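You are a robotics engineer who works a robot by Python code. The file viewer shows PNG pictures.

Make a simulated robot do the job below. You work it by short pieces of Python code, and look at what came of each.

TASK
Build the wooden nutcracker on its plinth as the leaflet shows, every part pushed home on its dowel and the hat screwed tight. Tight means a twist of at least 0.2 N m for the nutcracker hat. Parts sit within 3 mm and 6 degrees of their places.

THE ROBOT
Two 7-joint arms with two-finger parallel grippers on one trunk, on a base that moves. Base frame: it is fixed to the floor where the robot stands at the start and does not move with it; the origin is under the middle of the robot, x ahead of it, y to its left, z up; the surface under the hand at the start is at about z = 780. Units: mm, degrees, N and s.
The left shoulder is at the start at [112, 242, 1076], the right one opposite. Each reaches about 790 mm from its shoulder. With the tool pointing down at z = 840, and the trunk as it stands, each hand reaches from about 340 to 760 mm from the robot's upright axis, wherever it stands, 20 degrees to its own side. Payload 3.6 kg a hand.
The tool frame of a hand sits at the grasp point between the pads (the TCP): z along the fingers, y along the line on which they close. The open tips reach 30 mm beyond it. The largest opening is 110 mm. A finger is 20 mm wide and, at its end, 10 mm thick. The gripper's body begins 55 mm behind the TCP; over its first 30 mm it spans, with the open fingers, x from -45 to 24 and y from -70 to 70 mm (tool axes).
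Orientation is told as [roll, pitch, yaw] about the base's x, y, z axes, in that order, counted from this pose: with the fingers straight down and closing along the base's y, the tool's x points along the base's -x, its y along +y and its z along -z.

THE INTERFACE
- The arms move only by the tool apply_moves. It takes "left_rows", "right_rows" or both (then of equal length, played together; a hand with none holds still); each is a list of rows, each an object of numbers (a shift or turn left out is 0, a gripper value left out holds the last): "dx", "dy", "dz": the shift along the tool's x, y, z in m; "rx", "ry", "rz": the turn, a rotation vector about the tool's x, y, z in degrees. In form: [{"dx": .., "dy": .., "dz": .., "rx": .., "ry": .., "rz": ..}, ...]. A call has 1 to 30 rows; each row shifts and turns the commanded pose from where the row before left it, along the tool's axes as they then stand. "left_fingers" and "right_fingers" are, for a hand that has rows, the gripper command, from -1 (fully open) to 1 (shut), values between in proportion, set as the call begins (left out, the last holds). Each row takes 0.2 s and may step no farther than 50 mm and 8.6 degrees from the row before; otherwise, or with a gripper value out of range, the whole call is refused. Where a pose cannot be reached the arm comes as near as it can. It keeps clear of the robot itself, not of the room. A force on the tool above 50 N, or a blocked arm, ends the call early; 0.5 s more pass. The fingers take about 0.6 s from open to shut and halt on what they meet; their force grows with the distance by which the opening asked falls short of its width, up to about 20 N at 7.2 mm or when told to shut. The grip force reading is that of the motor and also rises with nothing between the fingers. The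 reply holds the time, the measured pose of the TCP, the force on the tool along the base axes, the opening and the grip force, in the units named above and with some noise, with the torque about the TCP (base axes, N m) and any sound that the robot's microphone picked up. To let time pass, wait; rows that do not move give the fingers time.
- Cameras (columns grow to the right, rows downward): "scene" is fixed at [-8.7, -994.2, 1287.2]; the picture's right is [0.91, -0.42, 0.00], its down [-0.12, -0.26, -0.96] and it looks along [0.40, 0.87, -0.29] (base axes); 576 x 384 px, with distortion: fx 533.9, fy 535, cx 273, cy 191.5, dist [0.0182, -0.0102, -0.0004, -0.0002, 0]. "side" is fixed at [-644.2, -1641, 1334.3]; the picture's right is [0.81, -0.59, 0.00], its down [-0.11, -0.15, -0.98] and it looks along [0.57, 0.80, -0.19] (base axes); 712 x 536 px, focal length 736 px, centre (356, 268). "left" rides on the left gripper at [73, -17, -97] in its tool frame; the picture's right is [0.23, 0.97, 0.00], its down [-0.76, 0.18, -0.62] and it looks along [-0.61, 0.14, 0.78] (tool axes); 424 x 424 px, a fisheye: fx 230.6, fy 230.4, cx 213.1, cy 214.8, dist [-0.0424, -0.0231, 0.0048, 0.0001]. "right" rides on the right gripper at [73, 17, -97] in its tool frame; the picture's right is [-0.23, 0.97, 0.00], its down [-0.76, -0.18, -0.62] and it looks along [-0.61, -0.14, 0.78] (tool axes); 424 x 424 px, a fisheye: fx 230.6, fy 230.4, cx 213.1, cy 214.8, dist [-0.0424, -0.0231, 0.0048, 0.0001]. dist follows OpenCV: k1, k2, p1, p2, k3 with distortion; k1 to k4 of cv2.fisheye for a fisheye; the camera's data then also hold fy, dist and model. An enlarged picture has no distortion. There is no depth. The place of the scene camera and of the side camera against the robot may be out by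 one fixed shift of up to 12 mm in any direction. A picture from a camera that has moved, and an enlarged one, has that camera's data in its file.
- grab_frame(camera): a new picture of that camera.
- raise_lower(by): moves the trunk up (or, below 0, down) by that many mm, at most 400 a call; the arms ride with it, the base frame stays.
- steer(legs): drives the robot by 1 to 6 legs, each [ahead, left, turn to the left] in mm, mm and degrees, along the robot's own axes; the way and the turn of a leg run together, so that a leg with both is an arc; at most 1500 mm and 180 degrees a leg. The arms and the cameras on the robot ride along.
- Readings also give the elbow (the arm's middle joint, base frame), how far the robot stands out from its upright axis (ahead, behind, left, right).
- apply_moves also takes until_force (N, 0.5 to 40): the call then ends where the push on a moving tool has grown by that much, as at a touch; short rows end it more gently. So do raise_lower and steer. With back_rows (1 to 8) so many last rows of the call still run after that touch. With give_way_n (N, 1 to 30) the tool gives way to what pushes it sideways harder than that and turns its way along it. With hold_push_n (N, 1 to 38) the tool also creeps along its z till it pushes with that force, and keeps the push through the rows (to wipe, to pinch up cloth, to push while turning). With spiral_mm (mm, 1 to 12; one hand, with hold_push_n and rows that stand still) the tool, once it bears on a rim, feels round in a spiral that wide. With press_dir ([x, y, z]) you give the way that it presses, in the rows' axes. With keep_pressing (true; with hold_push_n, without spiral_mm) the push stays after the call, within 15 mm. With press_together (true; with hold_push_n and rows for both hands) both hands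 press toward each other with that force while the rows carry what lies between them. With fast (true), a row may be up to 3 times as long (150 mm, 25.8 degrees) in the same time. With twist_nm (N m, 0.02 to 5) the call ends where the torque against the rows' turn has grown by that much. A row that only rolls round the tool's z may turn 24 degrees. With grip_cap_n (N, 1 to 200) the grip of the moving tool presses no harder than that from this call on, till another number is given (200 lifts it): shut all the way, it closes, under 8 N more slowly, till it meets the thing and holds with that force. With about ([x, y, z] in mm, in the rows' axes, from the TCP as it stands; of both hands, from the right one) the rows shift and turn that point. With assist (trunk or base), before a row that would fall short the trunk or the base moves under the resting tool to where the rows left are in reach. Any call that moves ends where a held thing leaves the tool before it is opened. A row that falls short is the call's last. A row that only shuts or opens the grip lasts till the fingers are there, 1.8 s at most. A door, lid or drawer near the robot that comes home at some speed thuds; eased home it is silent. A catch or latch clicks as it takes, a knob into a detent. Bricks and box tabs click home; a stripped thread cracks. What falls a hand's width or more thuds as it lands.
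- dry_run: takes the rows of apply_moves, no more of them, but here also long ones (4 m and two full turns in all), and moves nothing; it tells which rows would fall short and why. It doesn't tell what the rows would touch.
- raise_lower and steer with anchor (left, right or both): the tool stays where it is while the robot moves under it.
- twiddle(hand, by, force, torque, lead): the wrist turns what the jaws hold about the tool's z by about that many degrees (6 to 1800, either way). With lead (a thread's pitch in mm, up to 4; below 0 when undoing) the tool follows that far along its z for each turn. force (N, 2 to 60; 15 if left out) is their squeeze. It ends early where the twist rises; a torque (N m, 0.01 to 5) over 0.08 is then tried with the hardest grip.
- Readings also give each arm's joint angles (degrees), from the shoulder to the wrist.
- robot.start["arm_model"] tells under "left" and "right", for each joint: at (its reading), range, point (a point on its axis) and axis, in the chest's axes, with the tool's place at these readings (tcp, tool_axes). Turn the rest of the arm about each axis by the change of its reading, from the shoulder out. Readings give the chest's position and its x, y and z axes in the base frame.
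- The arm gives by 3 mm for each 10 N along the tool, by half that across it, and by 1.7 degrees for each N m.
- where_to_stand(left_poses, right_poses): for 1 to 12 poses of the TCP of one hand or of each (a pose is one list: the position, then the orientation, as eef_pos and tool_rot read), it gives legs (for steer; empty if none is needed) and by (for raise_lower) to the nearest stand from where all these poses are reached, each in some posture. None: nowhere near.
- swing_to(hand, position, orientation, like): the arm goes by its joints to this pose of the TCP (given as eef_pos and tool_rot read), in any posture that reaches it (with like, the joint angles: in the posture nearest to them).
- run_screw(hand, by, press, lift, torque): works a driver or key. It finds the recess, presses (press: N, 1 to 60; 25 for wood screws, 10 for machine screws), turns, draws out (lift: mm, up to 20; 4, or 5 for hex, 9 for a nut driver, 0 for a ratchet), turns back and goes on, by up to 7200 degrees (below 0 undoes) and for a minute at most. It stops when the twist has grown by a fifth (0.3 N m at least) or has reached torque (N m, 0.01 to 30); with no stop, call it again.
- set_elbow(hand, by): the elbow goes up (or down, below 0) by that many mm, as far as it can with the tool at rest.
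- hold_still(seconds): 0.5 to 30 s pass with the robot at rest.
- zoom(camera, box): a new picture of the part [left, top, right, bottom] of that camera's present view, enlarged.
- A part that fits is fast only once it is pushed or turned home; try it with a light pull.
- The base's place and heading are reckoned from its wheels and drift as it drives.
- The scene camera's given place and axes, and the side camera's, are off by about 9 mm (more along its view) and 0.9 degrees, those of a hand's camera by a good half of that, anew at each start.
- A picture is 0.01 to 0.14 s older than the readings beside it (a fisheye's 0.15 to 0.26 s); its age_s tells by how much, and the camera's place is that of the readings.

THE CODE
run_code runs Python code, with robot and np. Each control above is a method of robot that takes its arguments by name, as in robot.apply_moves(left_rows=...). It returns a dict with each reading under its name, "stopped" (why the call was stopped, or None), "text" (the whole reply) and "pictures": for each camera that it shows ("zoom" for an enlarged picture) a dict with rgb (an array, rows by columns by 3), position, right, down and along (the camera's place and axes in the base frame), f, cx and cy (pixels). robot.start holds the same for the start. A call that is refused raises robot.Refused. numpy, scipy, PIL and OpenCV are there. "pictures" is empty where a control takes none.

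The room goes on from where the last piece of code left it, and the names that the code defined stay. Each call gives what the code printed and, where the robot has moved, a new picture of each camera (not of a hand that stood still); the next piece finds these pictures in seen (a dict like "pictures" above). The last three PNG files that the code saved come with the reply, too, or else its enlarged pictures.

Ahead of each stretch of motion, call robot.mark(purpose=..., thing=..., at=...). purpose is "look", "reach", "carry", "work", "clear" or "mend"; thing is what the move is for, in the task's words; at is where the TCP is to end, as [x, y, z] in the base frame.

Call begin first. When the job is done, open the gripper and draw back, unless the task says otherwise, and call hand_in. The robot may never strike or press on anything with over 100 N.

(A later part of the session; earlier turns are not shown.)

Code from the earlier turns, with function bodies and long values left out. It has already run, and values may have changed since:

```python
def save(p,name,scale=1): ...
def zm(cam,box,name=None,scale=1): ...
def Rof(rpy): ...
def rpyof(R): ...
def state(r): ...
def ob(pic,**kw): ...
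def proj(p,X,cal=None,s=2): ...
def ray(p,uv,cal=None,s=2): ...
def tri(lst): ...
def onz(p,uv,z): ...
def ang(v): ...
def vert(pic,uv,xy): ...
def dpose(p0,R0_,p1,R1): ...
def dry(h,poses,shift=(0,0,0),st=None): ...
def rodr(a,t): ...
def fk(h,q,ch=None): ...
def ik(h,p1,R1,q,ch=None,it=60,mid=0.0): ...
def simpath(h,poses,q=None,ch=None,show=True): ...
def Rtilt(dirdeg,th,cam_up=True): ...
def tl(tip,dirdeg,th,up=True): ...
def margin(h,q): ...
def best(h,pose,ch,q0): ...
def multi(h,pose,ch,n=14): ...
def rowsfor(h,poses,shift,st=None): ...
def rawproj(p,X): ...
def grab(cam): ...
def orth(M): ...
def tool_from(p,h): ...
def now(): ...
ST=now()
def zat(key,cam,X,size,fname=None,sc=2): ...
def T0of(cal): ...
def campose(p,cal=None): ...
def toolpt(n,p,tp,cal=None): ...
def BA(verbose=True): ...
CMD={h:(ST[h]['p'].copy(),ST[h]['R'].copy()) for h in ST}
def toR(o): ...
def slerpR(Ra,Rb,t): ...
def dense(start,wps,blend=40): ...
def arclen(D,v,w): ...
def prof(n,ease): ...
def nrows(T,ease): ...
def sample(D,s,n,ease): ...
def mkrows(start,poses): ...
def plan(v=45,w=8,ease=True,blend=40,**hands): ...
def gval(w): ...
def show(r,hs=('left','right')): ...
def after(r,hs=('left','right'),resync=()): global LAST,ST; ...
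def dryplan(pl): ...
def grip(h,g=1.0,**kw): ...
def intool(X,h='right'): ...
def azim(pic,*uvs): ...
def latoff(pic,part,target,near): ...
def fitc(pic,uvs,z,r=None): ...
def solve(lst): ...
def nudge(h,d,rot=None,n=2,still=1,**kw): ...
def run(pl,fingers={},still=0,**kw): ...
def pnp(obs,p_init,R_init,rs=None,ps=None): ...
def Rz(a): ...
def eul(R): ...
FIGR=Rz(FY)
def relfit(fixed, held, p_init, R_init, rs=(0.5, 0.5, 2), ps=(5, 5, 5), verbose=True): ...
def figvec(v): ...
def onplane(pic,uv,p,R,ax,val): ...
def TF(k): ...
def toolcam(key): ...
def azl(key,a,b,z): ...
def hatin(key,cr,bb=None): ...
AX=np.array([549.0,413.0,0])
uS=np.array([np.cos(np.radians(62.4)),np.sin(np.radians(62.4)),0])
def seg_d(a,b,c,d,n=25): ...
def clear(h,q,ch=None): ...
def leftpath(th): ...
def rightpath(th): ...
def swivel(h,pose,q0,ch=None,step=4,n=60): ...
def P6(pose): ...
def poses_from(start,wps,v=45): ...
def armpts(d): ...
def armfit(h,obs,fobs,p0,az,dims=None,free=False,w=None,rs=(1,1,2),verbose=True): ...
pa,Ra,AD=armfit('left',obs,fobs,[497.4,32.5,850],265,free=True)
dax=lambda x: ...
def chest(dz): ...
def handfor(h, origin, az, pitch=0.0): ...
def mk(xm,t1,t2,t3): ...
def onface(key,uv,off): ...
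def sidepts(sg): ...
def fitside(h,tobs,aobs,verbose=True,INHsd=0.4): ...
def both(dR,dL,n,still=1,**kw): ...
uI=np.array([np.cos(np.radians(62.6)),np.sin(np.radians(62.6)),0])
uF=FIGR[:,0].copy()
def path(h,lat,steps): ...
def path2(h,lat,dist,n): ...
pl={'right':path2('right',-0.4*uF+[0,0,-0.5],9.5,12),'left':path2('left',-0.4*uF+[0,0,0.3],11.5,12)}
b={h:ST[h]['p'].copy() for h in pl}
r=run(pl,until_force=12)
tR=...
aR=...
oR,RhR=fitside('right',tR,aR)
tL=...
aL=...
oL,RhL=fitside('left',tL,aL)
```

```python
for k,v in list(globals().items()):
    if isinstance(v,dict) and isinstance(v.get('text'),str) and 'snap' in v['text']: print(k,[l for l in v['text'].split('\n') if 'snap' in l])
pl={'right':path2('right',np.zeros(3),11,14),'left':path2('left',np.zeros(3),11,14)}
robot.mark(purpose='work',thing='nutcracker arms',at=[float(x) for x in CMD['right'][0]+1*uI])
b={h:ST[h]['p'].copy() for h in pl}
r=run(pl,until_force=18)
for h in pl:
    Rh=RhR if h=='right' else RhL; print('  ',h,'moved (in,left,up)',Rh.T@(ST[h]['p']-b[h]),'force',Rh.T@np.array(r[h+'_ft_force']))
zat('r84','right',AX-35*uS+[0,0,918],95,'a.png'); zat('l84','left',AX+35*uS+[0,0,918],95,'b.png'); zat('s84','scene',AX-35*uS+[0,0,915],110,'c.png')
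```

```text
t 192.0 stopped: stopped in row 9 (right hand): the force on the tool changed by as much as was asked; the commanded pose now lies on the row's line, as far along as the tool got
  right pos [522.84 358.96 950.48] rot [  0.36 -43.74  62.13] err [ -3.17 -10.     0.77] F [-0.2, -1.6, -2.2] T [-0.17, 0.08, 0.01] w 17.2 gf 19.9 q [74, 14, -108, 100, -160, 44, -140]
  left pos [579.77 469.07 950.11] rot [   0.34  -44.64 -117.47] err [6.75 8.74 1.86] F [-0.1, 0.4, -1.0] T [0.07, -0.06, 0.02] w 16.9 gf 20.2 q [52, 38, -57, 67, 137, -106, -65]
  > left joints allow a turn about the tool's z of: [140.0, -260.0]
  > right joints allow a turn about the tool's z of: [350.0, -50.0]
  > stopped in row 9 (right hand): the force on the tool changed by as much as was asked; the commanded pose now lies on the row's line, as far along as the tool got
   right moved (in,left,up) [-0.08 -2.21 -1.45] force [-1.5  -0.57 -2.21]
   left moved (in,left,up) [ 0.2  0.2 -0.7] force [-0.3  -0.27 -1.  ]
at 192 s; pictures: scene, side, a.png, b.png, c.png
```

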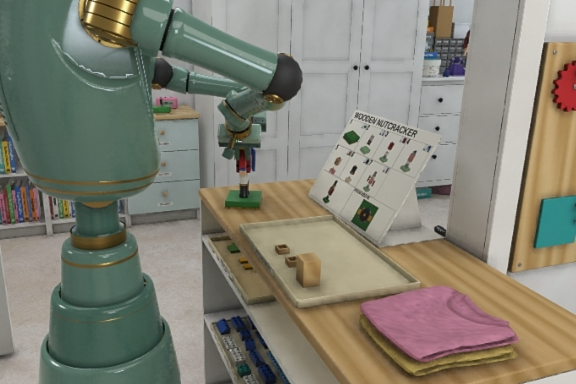

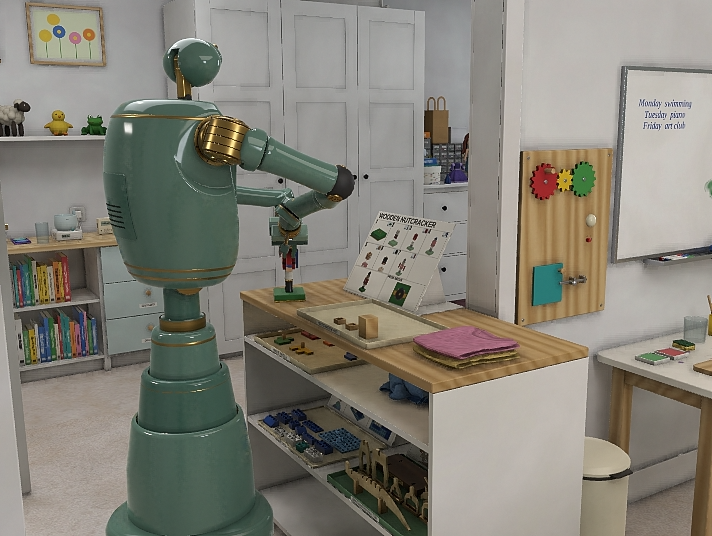

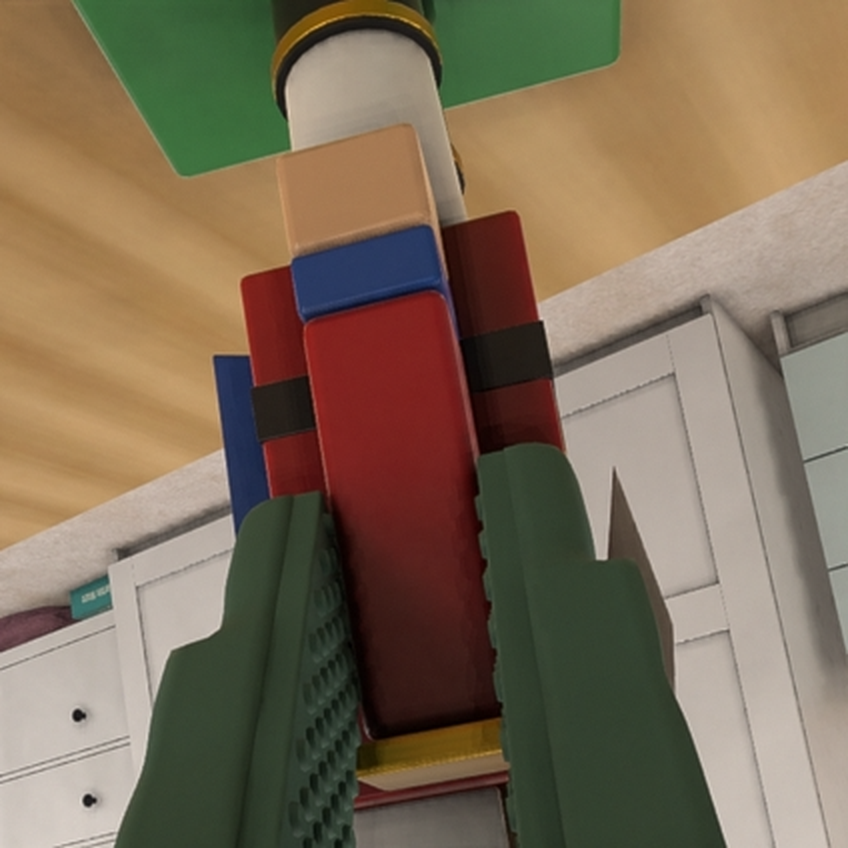

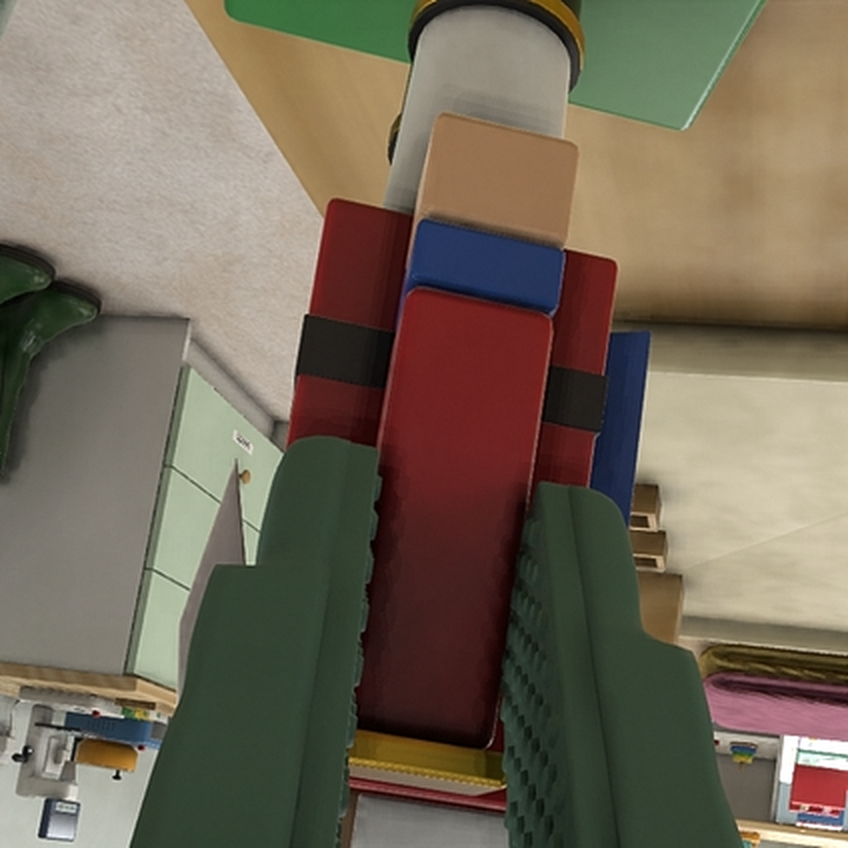

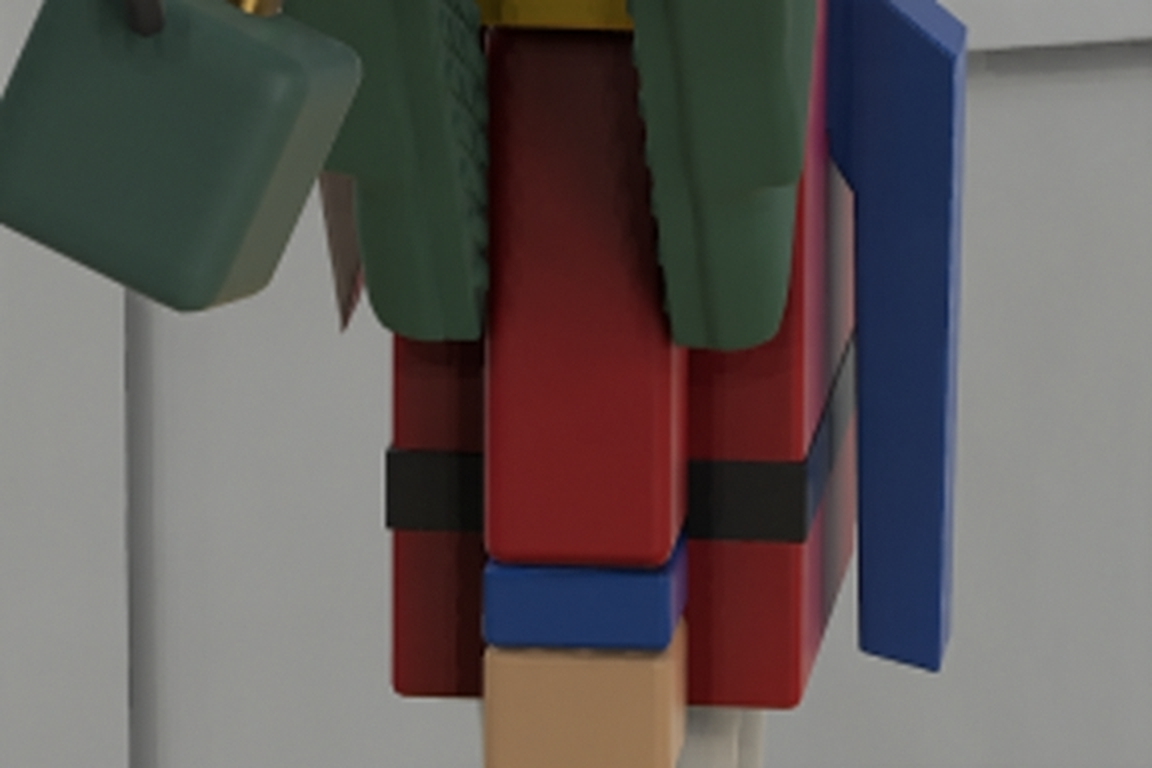

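```python
pl={'right':path2('right',np.array([0,0,-0.8]),-3.0,5),'left':path2('left',np.array([0,0,-0.5]),-3.0,5)}
robot.mark(purpose='work',thing='nutcracker arms',at=[float(x) for x in pl['right'][-1][0]])
b={h:ST[h]['p'].copy() for h in pl}
r=run(pl,still=2,until_force=5)
for h in pl:
    Rh=RhR if h=='right' else RhL; print('  ',h,'moved (in,left,up)',Rh.T@(ST[h]['p']-b[h]),'force',Rh.T@np.array(r[h+'_ft_force']))
zat('r85','right',AX-35*uS+[0,0,918],95,'a.png'); zat('l85','left',AX+35*uS+[0,0,918],95,'b.png'); zat('s85','scene',AX-35*uS+[0,0,915],110,'c.png')
```

```text
t 194.1 stopped: None
  right pos [519.6  355.96 952.35] rot [  0.2  -43.95  62.13] err [-0.33 -1.26  3.44] F [1.0, 0.1, -1.7] T [-0.07, 0.04, 0.0] w 17.2 gf 20.6 q [73, 14, -108, 100, -161, 44, -140]
  left pos [581.89 471.52 950.6 ] rot [   0.36  -45.06 -118.  ] err [ 2.51 -1.08  2.85] F [0.3, 0.6, -0.6] T [0.03, -0.01, -0.01] w 16.9 gf 19.9 q [52, 37, -57, 65, 138, -108, -66]
  > left joints allow a turn about the tool's z of: [140.0, -260.0]
  > right joints allow a turn about the tool's z of: [350.0, -50.0]
   right moved (in,left,up) [-4.17  1.46  1.85] force [ 0.57 -0.84 -1.7 ]
   left moved (in,left,up) [-3.16  0.72  0.48] force [-0.67 -0.01 -0.6 ]
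at 194 s; pictures: scene, right, side, a.png, b.png, c.png
```

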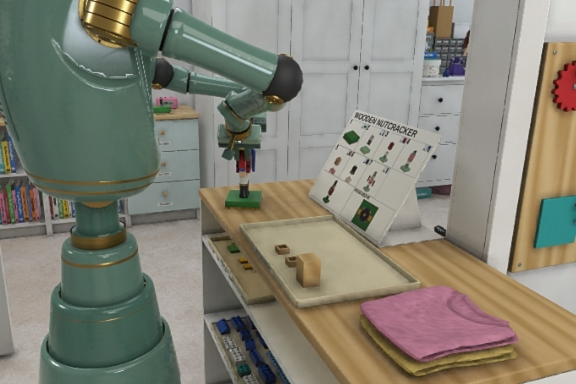

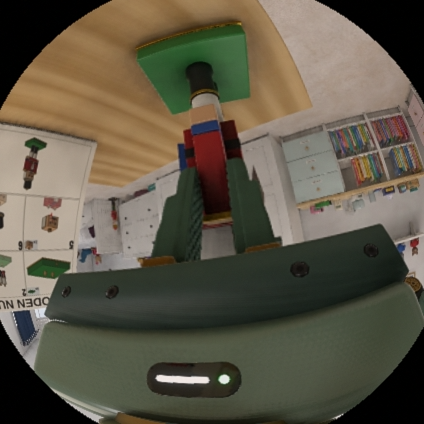

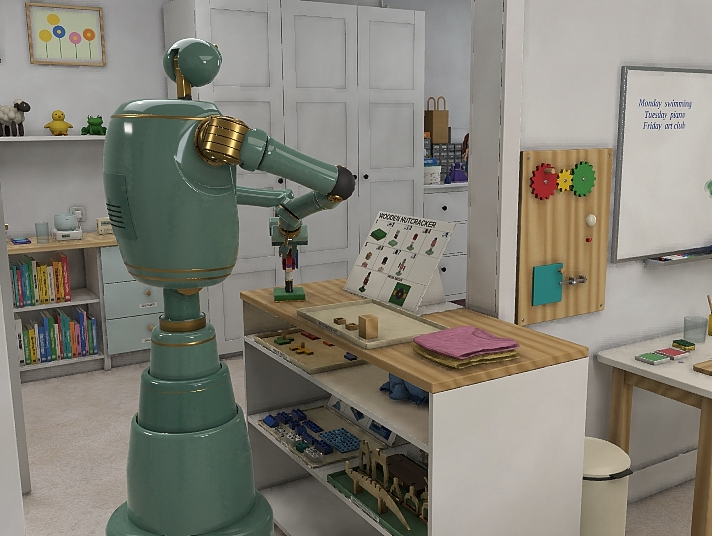

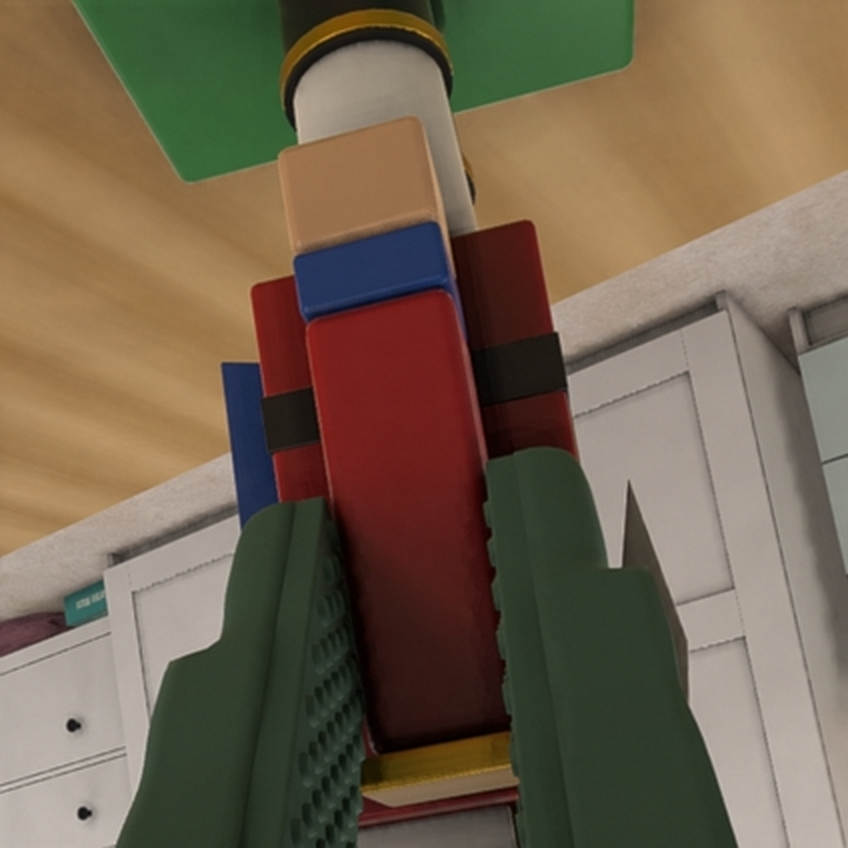

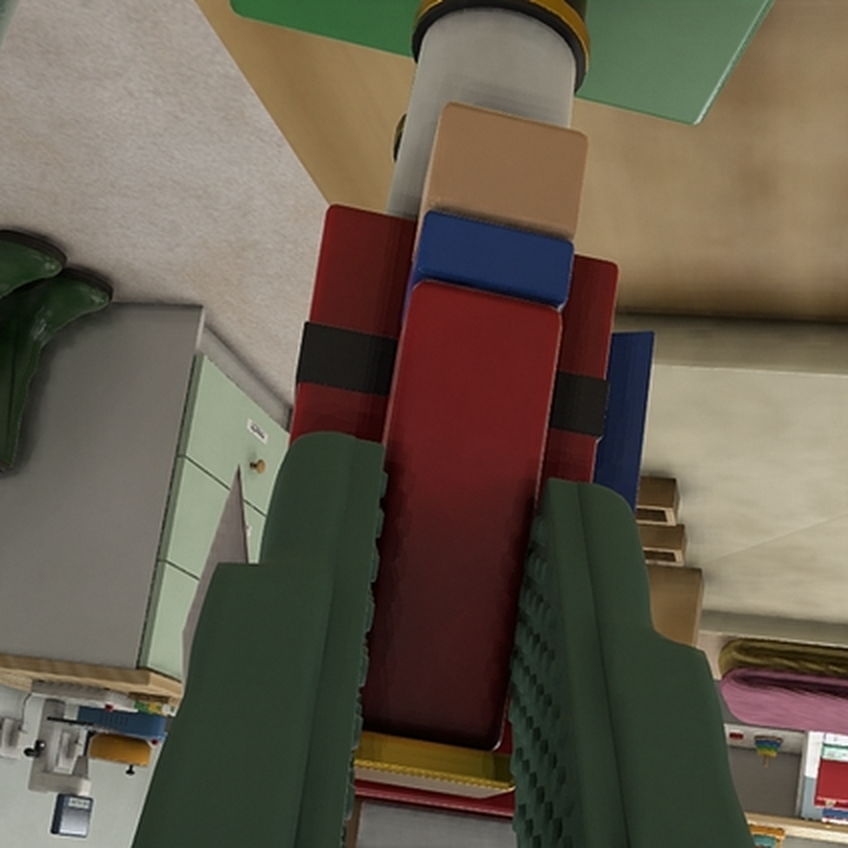

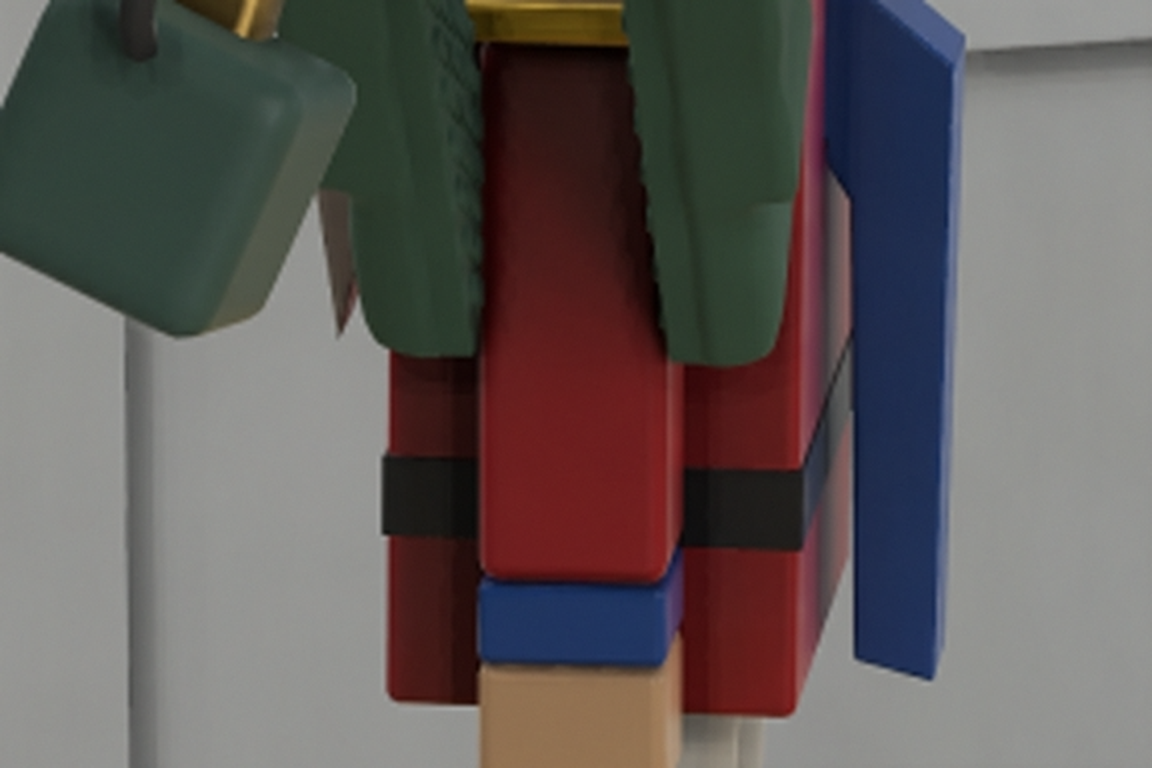

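```python
robot.mark(purpose='reach',thing='nutcracker arms',at=[float(x) for x in CMD['right'][0]-17*uI+[0,0,5]])
r=robot.apply_moves(left_rows=[{'dx':0.0}],right_rows=[{'dx':0.0}],left_fingers=gval(32),right_fingers=gval(32)); after(r)
assert r['left_grip_width']>28 and r['right_grip_width']>28
r=both(-17.5*uI+[0,0,6.0],15.5*uI+[0,0,6.5],3,still=0)
zat('r86','right',AX-35*uS+[0,0,925],105,'a.png'); zat('l86','left',AX+35*uS+[0,0,925],105,'b.png'); zat('s86','scene',AX-35*uS+[0,0,915],130,'c.png')
```

```text
t 194.8 stopped: None
  left pos [579.84 471.26 949.63] rot [   0.16  -45.09 -117.91] err [ 0.46 -1.33  1.87] F [-0.5, 0.2, 0.5] T [0.0, 0.04, 0.0] w 32.1 gf 0.0 q [52, 37, -57, 66, 138, -108, -66]
  right pos [521.59 354.86 952.35] rot [  0.46 -44.36  62.07] err [ 1.66 -2.36  3.44] F [0.3, 0.4, 1.0] T [0.0, 0.03, 0.0] w 32.0 gf 0.1 q [73, 15, -108, 101, -161, 44, -140]
  > left joints allow a turn about the tool's z of: [140.0, -260.0]
  > right joints allow a turn about the tool's z of: [350.0, -50.0]
t 195.7 stopped: None
  right pos [511.6  340.09 957.67] rot [  0.35 -44.36  62.1 ] err [-0.28 -1.6   2.76] F [0.0, -0.1, 0.6] T [-0.01, 0.02, 0.01] w 32.0 gf 0.0 q [73, 18, -108, 105, -163, 46, -139]
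  left pos [586.77 483.75 955.76] rot [   0.15  -45.11 -117.89] err [ 0.25 -2.61  1.5 ] F [-0.1, 0.3, 0.3] T [0.01, 0.0, 0.03] w 32.1 gf 0.0 q [54, 37, -56, 63, 140, -110, -67]
  > left joints allow a turn about the tool's z of: [140.0, -260.0]
  > right joints allow a turn about the tool's z of: [350.0, -40.0]
   right moved (in,left,up) [-17.76   1.91   5.22] force [-0.09 -0.05  0.6 ]
   left moved (in,left,up) [-14.3    0.2    6.06] force [-0.22 -0.23  0.3 ]
at 196 s; pictures: scene, right, left, side, a.png, b.png, c.png
```

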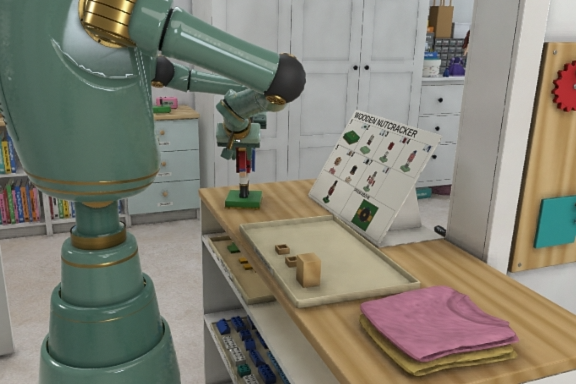

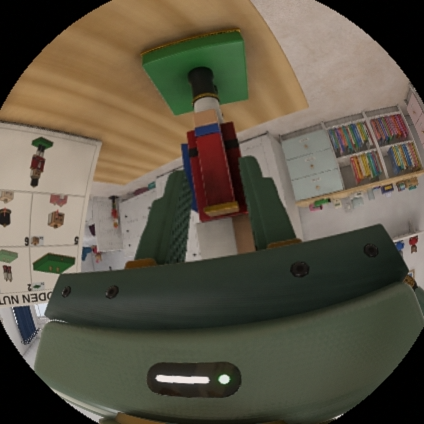

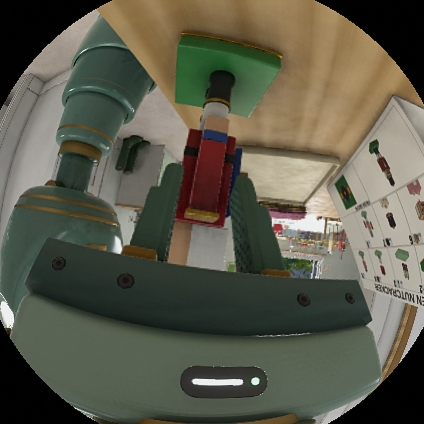

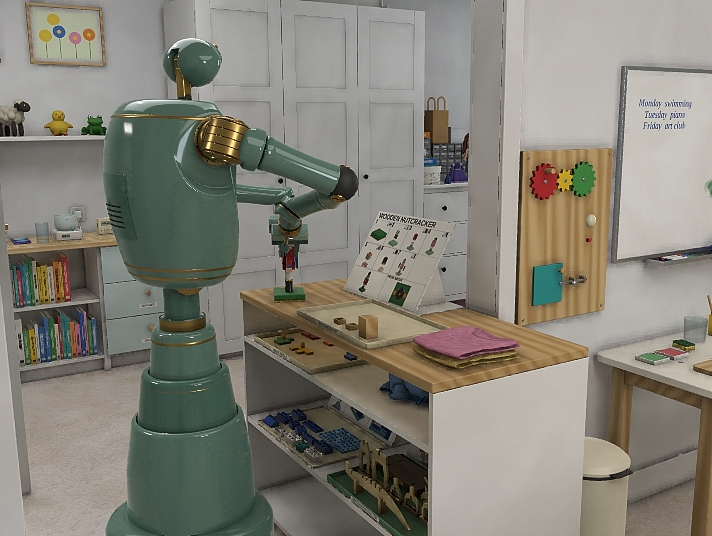

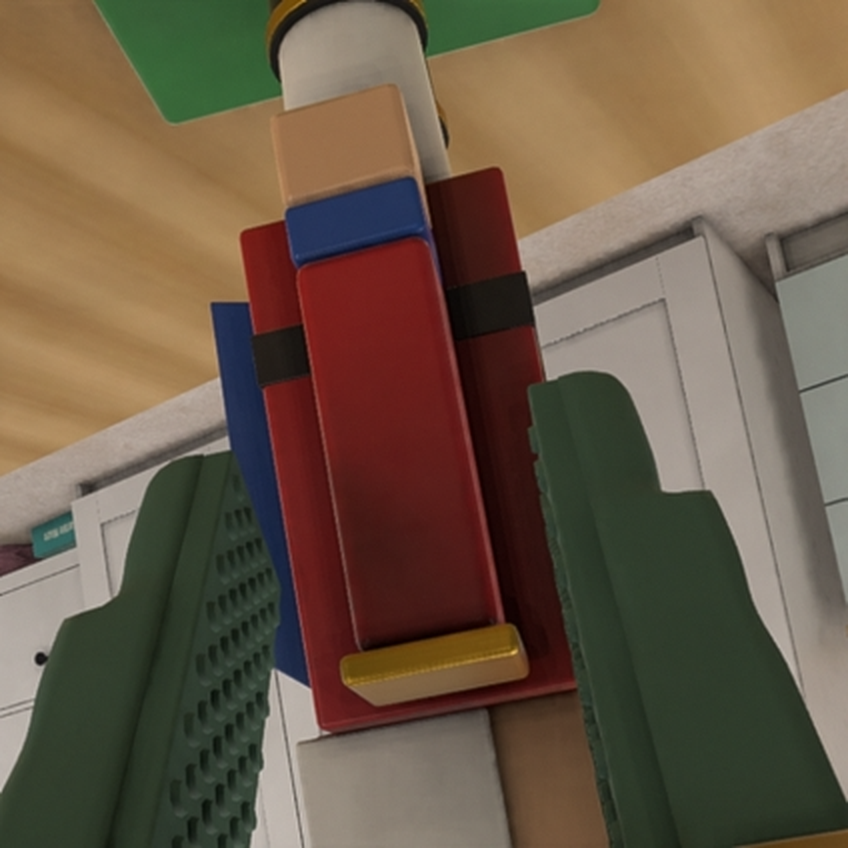

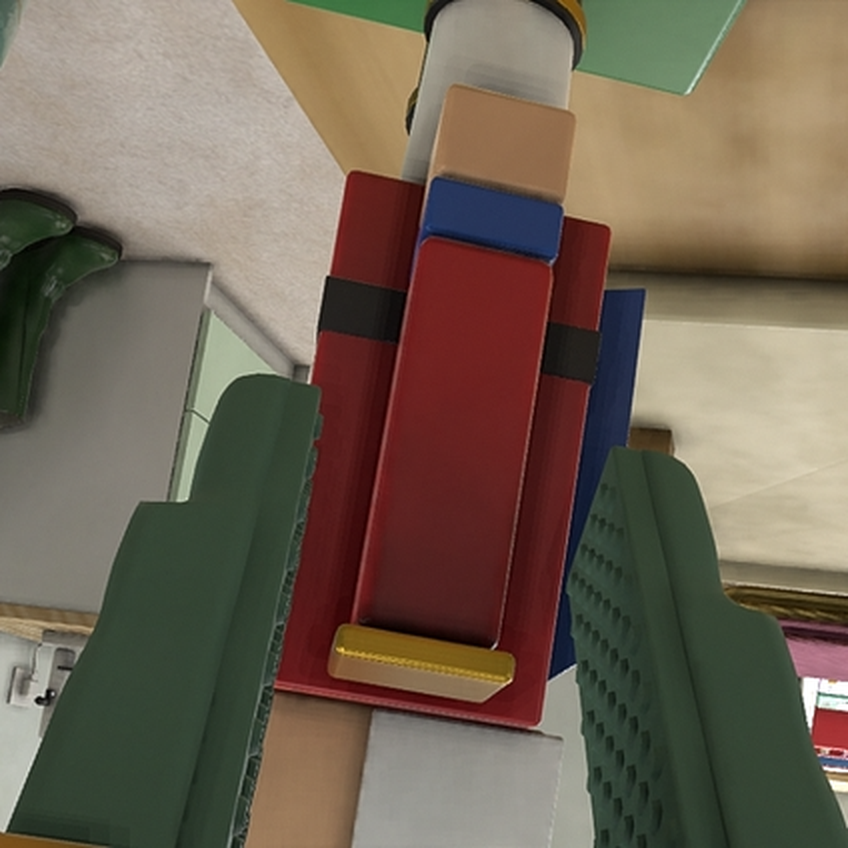

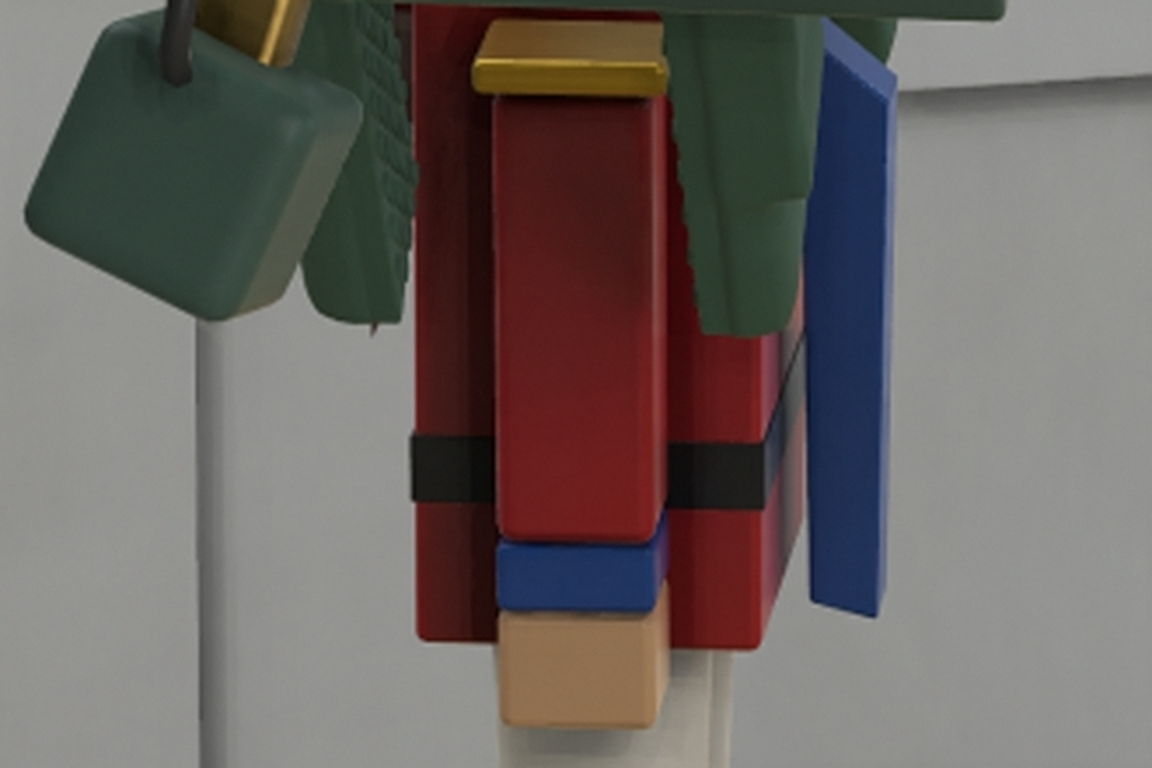

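```python
aR=[('r86','bom',(297,268)),('r86','bop',(428,235)),('r86','uom',(340,657)),('r86','uop',(515,623)),('r86','eom',(343,684)),('r86','eop',(522,651)),('r86','eim',(376,707)),('r86','eip',(529,677))]
pb,Rb2,_=armfit('right',aR,[('r86',(1,-1),(232,451)),('r86',(1,1),(528,385))],AX-33*uS+[0,0,944],62.4,dims=AD,rs=(3,3,3))
aL=[('l86','bom',(424,235)),('l86','bop',(554,263)),('l86','uom',(339,623)),('l86','uop',(516,652)),('l86','eom',(334,651)),('l86','eop',(514,681)),('l86','eim',(328,678)),('l86','eip',(483,703))]
pa,Ra,_=armfit('left',aL,[('l86',(1,-1),(321,386)),('l86',(1,1),(613,448))],AX+33*uS+[0,0,944],242.4,dims=AD,rs=(3,3,3))
cR=Rb2.T@(ST['right']['p']+ST['right']['R']@[-10,0,30]-pb); cL=Ra.T@(ST['left']['p']+ST['left']['R']@[-10,0,30]-pa)
print(cR,cL)
if cR[0]<-17.5 and cL[0]<-17.5:
    r=robot.apply_moves(left_rows=[{'dx':0.0}],right_rows=[{'dx':0.0}],left_fingers=1.0,right_fingers=1.0); after(r)
    zat('r87','right',AX-35*uS+[0,0,925],105,'a.png'); zat('l87','left',AX+35*uS+[0,0,925],105,'b.png'); zat('s87','scene',AX-35*uS+[0,0,915],130,'c.png')
```

```text
res [ 0.8 -0.3 -0.7  0.1  0.1 -0.3 -0.1 -0.7  0.9  1.  -0.8  0.3 -1.1 -0.   0.8 -0.1 -0.  -0.3  0.1  0.3]
origin [533.41 381.75 943.74] +- [0.59 0.85 0.58] rot [-0.08 -2.18 62.96] +- [0.48 0.35 0.64]
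dims [17.21 15.88 56.55 21.53 18.47 13.28 14.64] finger [0.12 0.09] {'right': array([ 0. , -0.1, -0.1])}
upper fingertip corner in arm frame [-18.91   0.25   0.19]
res [-0.  -0.4 -0.7  0.2  0.5 -0.9  0.1  0.5  0.3  0.2 -1.   0.9 -0.5 -0.9  1.3  0.4 -0.2  0.9  0.2 -0.9]
origin [566.29 443.59 943.68] +- [0.44 0.95 0.56] rot [   0.6    -4.38 -117.74] +- [0.52 0.29 0.65]
dims [17.19 15.88 56.55 21.53 18.47 13.28 14.64] finger [ 0.07 -0.03] {'left': array([ 0.1, -0. , -0.1])}
upper fingertip corner in arm frame [-16.88  -0.57  -0.72]
[-18.91   0.25   0.19] [-16.88  -0.57  -0.72]
at 196 s; pictures: none, as the robot has not moved
```

```python
r=both(None,3.0*uI+[0,0,-0.5],1,still=0)
r=robot.apply_moves(left_rows=[{'dx':0.0}],right_rows=[{'dx':0.0}],left_fingers=1.0,right_fingers=1.0); after(r)
assert r['left_grip_width']<4 and r['right_grip_width']<4
def path3(h,free,load,nf,nl,down):
    p,R=CMD[h]; s=1 if h=='right' else -1
    L=[(p+s*uI*free*(i+1)/nf+[0,0,-1.0*(i+1)/nf],R) for i in range(nf)]; q=L[-1][0]
    return L+[(q+(s*uI*load+np.array([0,0,-down]))*(i+1)/nl,R) for i in range(nl)]
pl={'right':path3('right',6.0,20,4,18,5.5),'left':path3('left',6.5,20,4,18,5.5)}
print(dryplan(pl))
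robot.mark(purpose='work',thing='nutcracker arms',at=[float(x) for x in pl['right'][3][0]])
b={h:ST[h]['p'].copy() for h in pl}
r=run(pl,until_force=32)
for h in pl:
    Rh=RhR if h=='right' else RhL; print('  ',h,'moved (in,left,up)',Rh.T@(ST[h]['p']-b[h]),'force',Rh.T@np.array(r[h+'_ft_force']))
zat('r87','right',AX-35*uS+[0,0,925],105,'a.png'); zat('l87','left',AX+35*uS+[0,0,925],105,'b.png'); zat('s87','scene',AX-35*uS+[0,0,915],130,'c.png')
```

```text
t 196.1 stopped: None
  left pos [587.27 488.83 955.48] rot [   0.17  -45.16 -117.9 ] err [-0.63 -0.19  1.73] F [-0.1, -0.8, 0.1] T [0.0, -0.02, 0.02] w 32.1 gf 0.0 q [54, 37, -56, 62, 140, -110, -67]
  > left joints allow a turn about the tool's z of: [130.0, -260.0]
   left moved (in,left,up) [-4.72 -1.95 -0.31] force [0.75 0.29 0.1 ]
t 196.7 stopped: None
  left pos [587.76 488.93 955.02] rot [   0.14  -45.19 -117.88] err [-0.13 -0.09  1.26] F [0.4, -0.6, -0.1] T [-0.01, -0.03, -0.02] w 0.1 gf 16.4 q [54, 37, -56, 62, 140, -111, -67]
  right pos [511.23 339.73 957.71] rot [  0.38 -44.33  62.12] err [-0.65 -1.96  2.8 ] F [-0.4, -0.2, -1.0] T [-0.02, 0.03, 0.0] w 0.1 gf 15.7 q [73, 18, -108, 105, -163, 46, -139]
  > left joints allow a turn about the tool's z of: [130.0, -260.0]
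  > right joints allow a turn about the tool's z of: [350.0, -40.0]
every row is in reach
t 200.5 stopped: stopped in row 16 (right hand): the force on the tool changed by as much as was asked; the commanded pose now lies on the row's line, as far along as the tool got
  right pos [515.87 346.13 954.07] rot [  0.59 -43.76  61.52] err [ -7.98 -18.64   5.66] F [-0.9, -3.5, 0.1] T [-0.04, 0.0, 0.0] w 0.1 gf 15.5 q [74, 16, -108, 103, -162, 45, -139]
  left pos [584.73 481.82 955.77] rot [   0.26  -44.44 -117.4 ] err [ 9.03 16.32  8.52] F [0.4, 0.8, -0.3] T [0.01, 0.04, 0.04] w 0.1 gf 15.4 q [53, 38, -56, 65, 138, -109, -66]
  > left joints allow a turn about the tool's z of: [140.0, -260.0]
  > right joints allow a turn about the tool's z of: [350.0, -40.0]
  > stopped in row 16 (right hand): the force on the tool changed by as much as was asked; the commanded pose now lies on the row's line, as far along as the tool got
   right moved (in,left,up) [ 7.85 -1.1  -3.59] force [-3.51 -0.84  0.08]
   left moved (in,left,up) [7.7  0.66 0.79] force [-0.89 -0.02 -0.3 ]
at 201 s; pictures: scene, right, left, side, a.png, b.png, c.png
```

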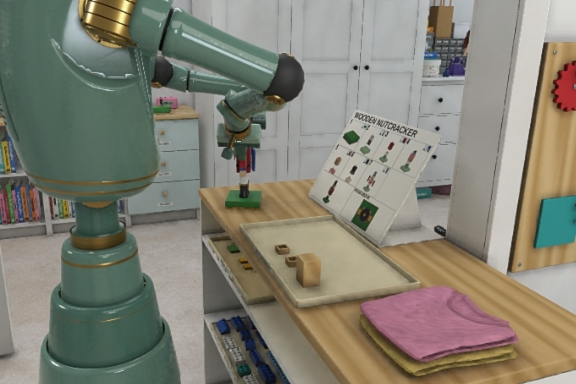

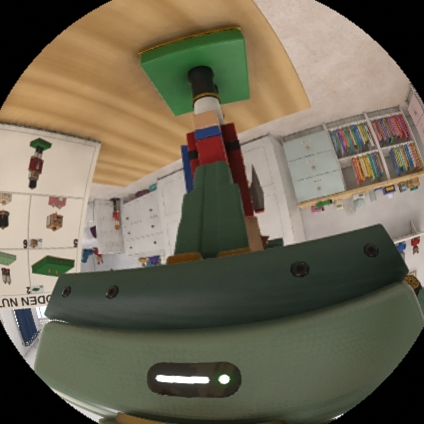

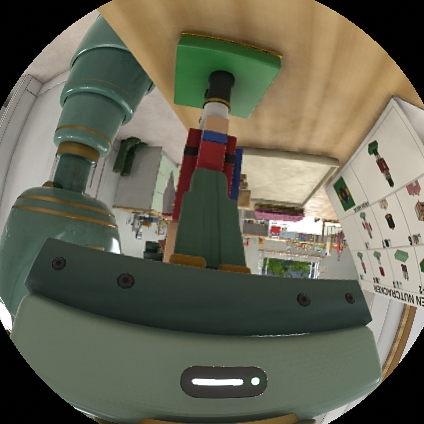

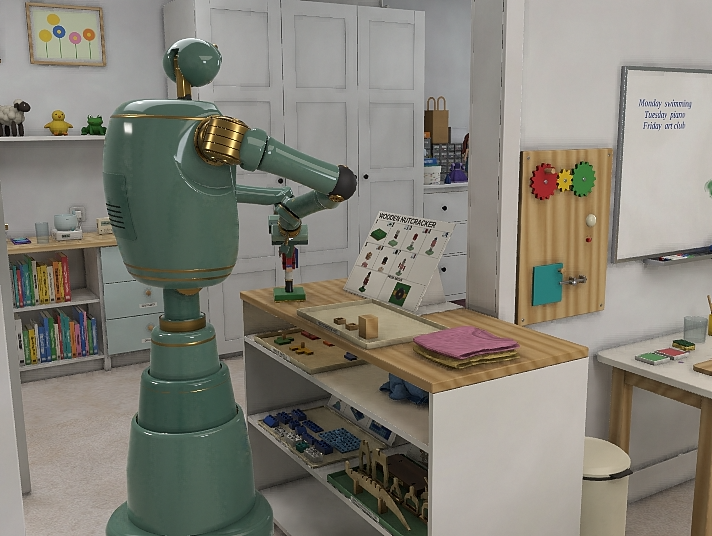

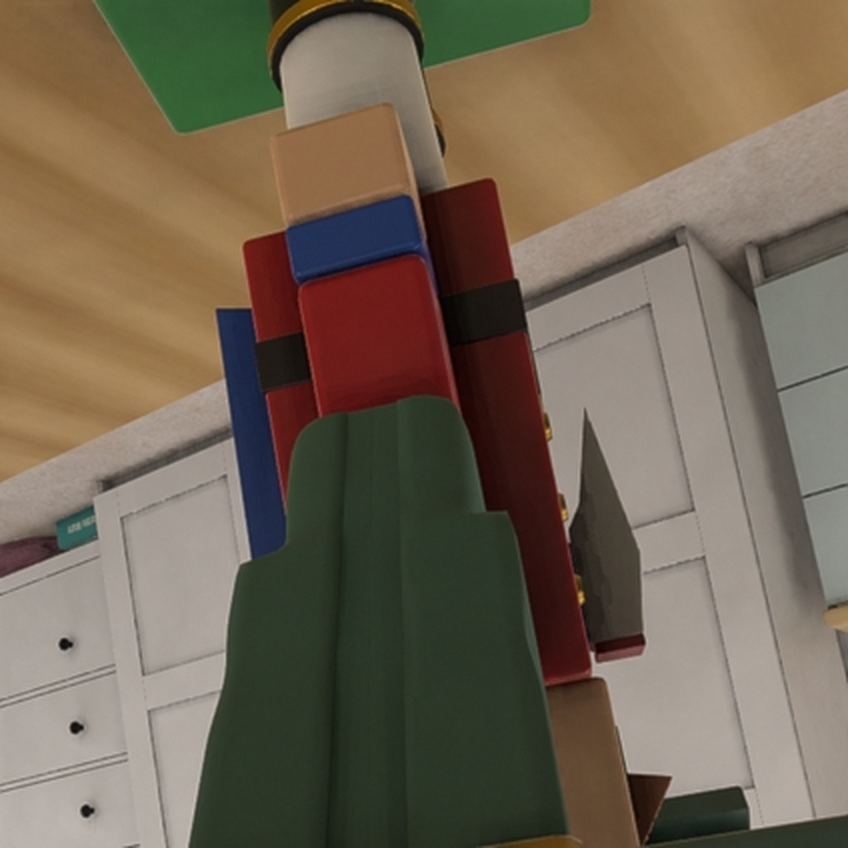

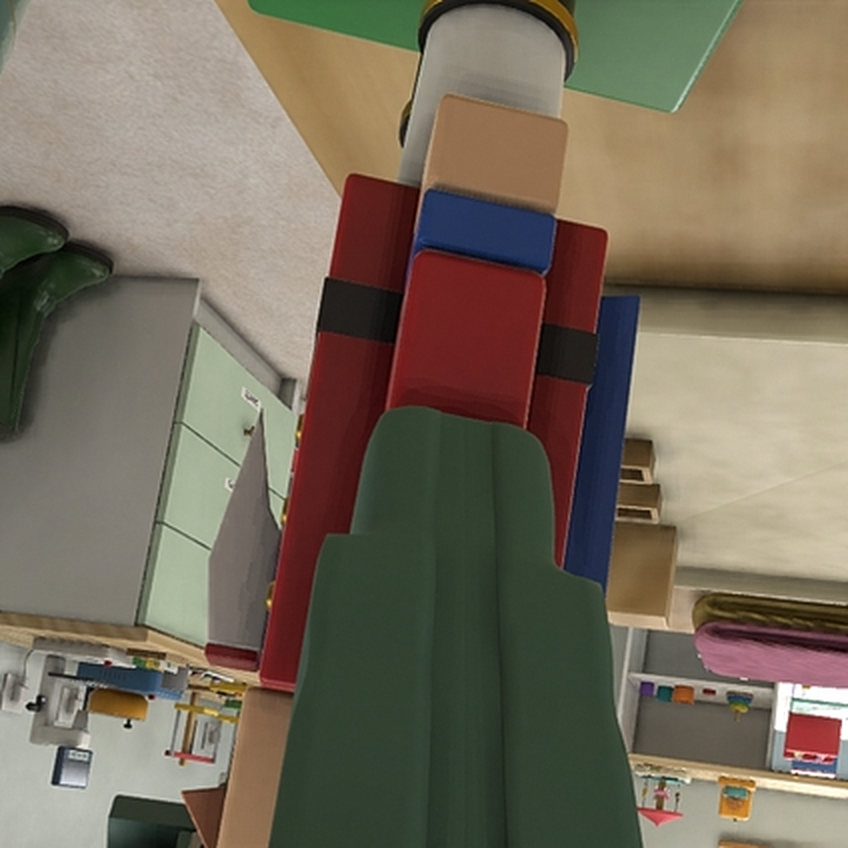

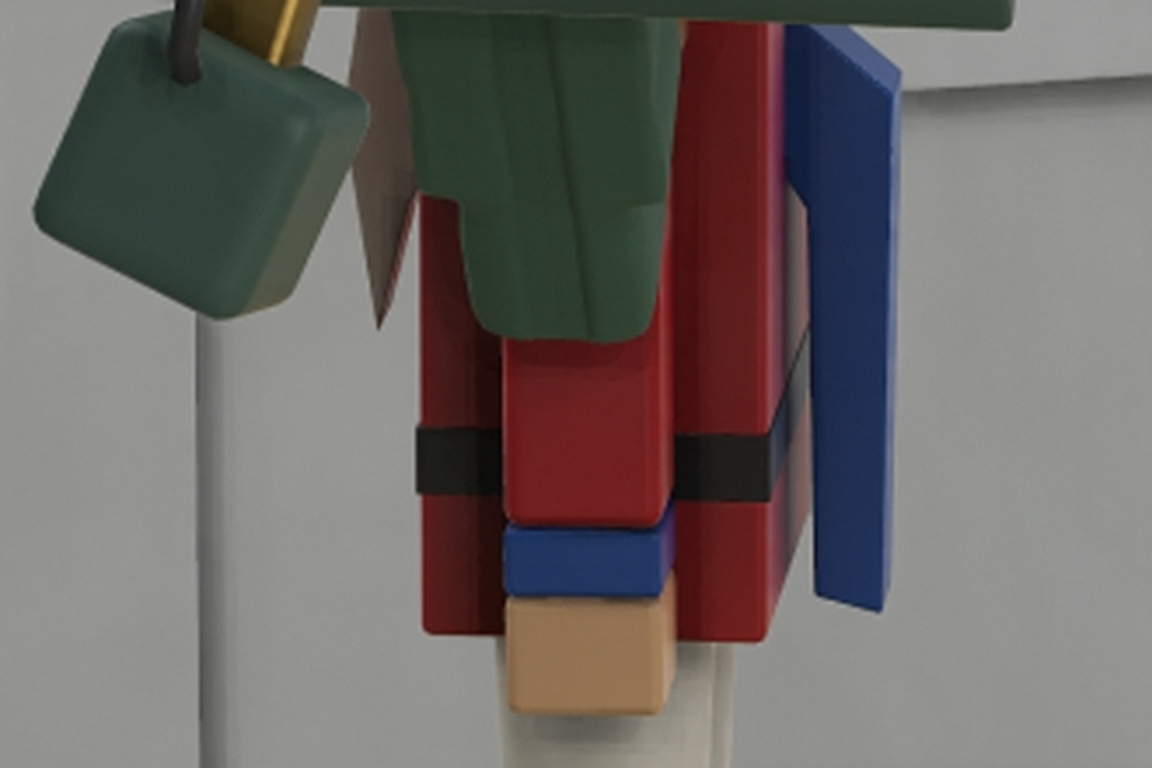

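```python
from PIL import Image
def zz(box,cam='scene'): return Image.fromarray(robot.zoom(camera=cam,box=box)['pictures']['zoom']['rgb'])
def sheet(boxes,fn,cam='scene'):
    ims=[zz(b,cam) for b in boxes]; w,h=ims[0].size; S_=Image.new('RGB',(2*w,h*((len(ims)+1)//2)))
    for i,im in enumerate(ims): S_.paste(im,((i%2)*w,(i//2)*h))
    S_=S_.resize((int(S_.width*1.3),int(S_.height*1.3)),Image.LANCZOS); S_.save(fn)
sheet([[335,124,371,148],[350,130,389,156],[368,138,407,164],[386,147,425,173]],'a.png')
sheet([[312,178,351,204],[346,196,391,226],[350,168,389,194],[322,153,361,179]],'b.png')
zat('l88','left',[790,250,900],330,'c.png')
```

```text
at 201 s; pictures: a.png, b.png, c.png
```

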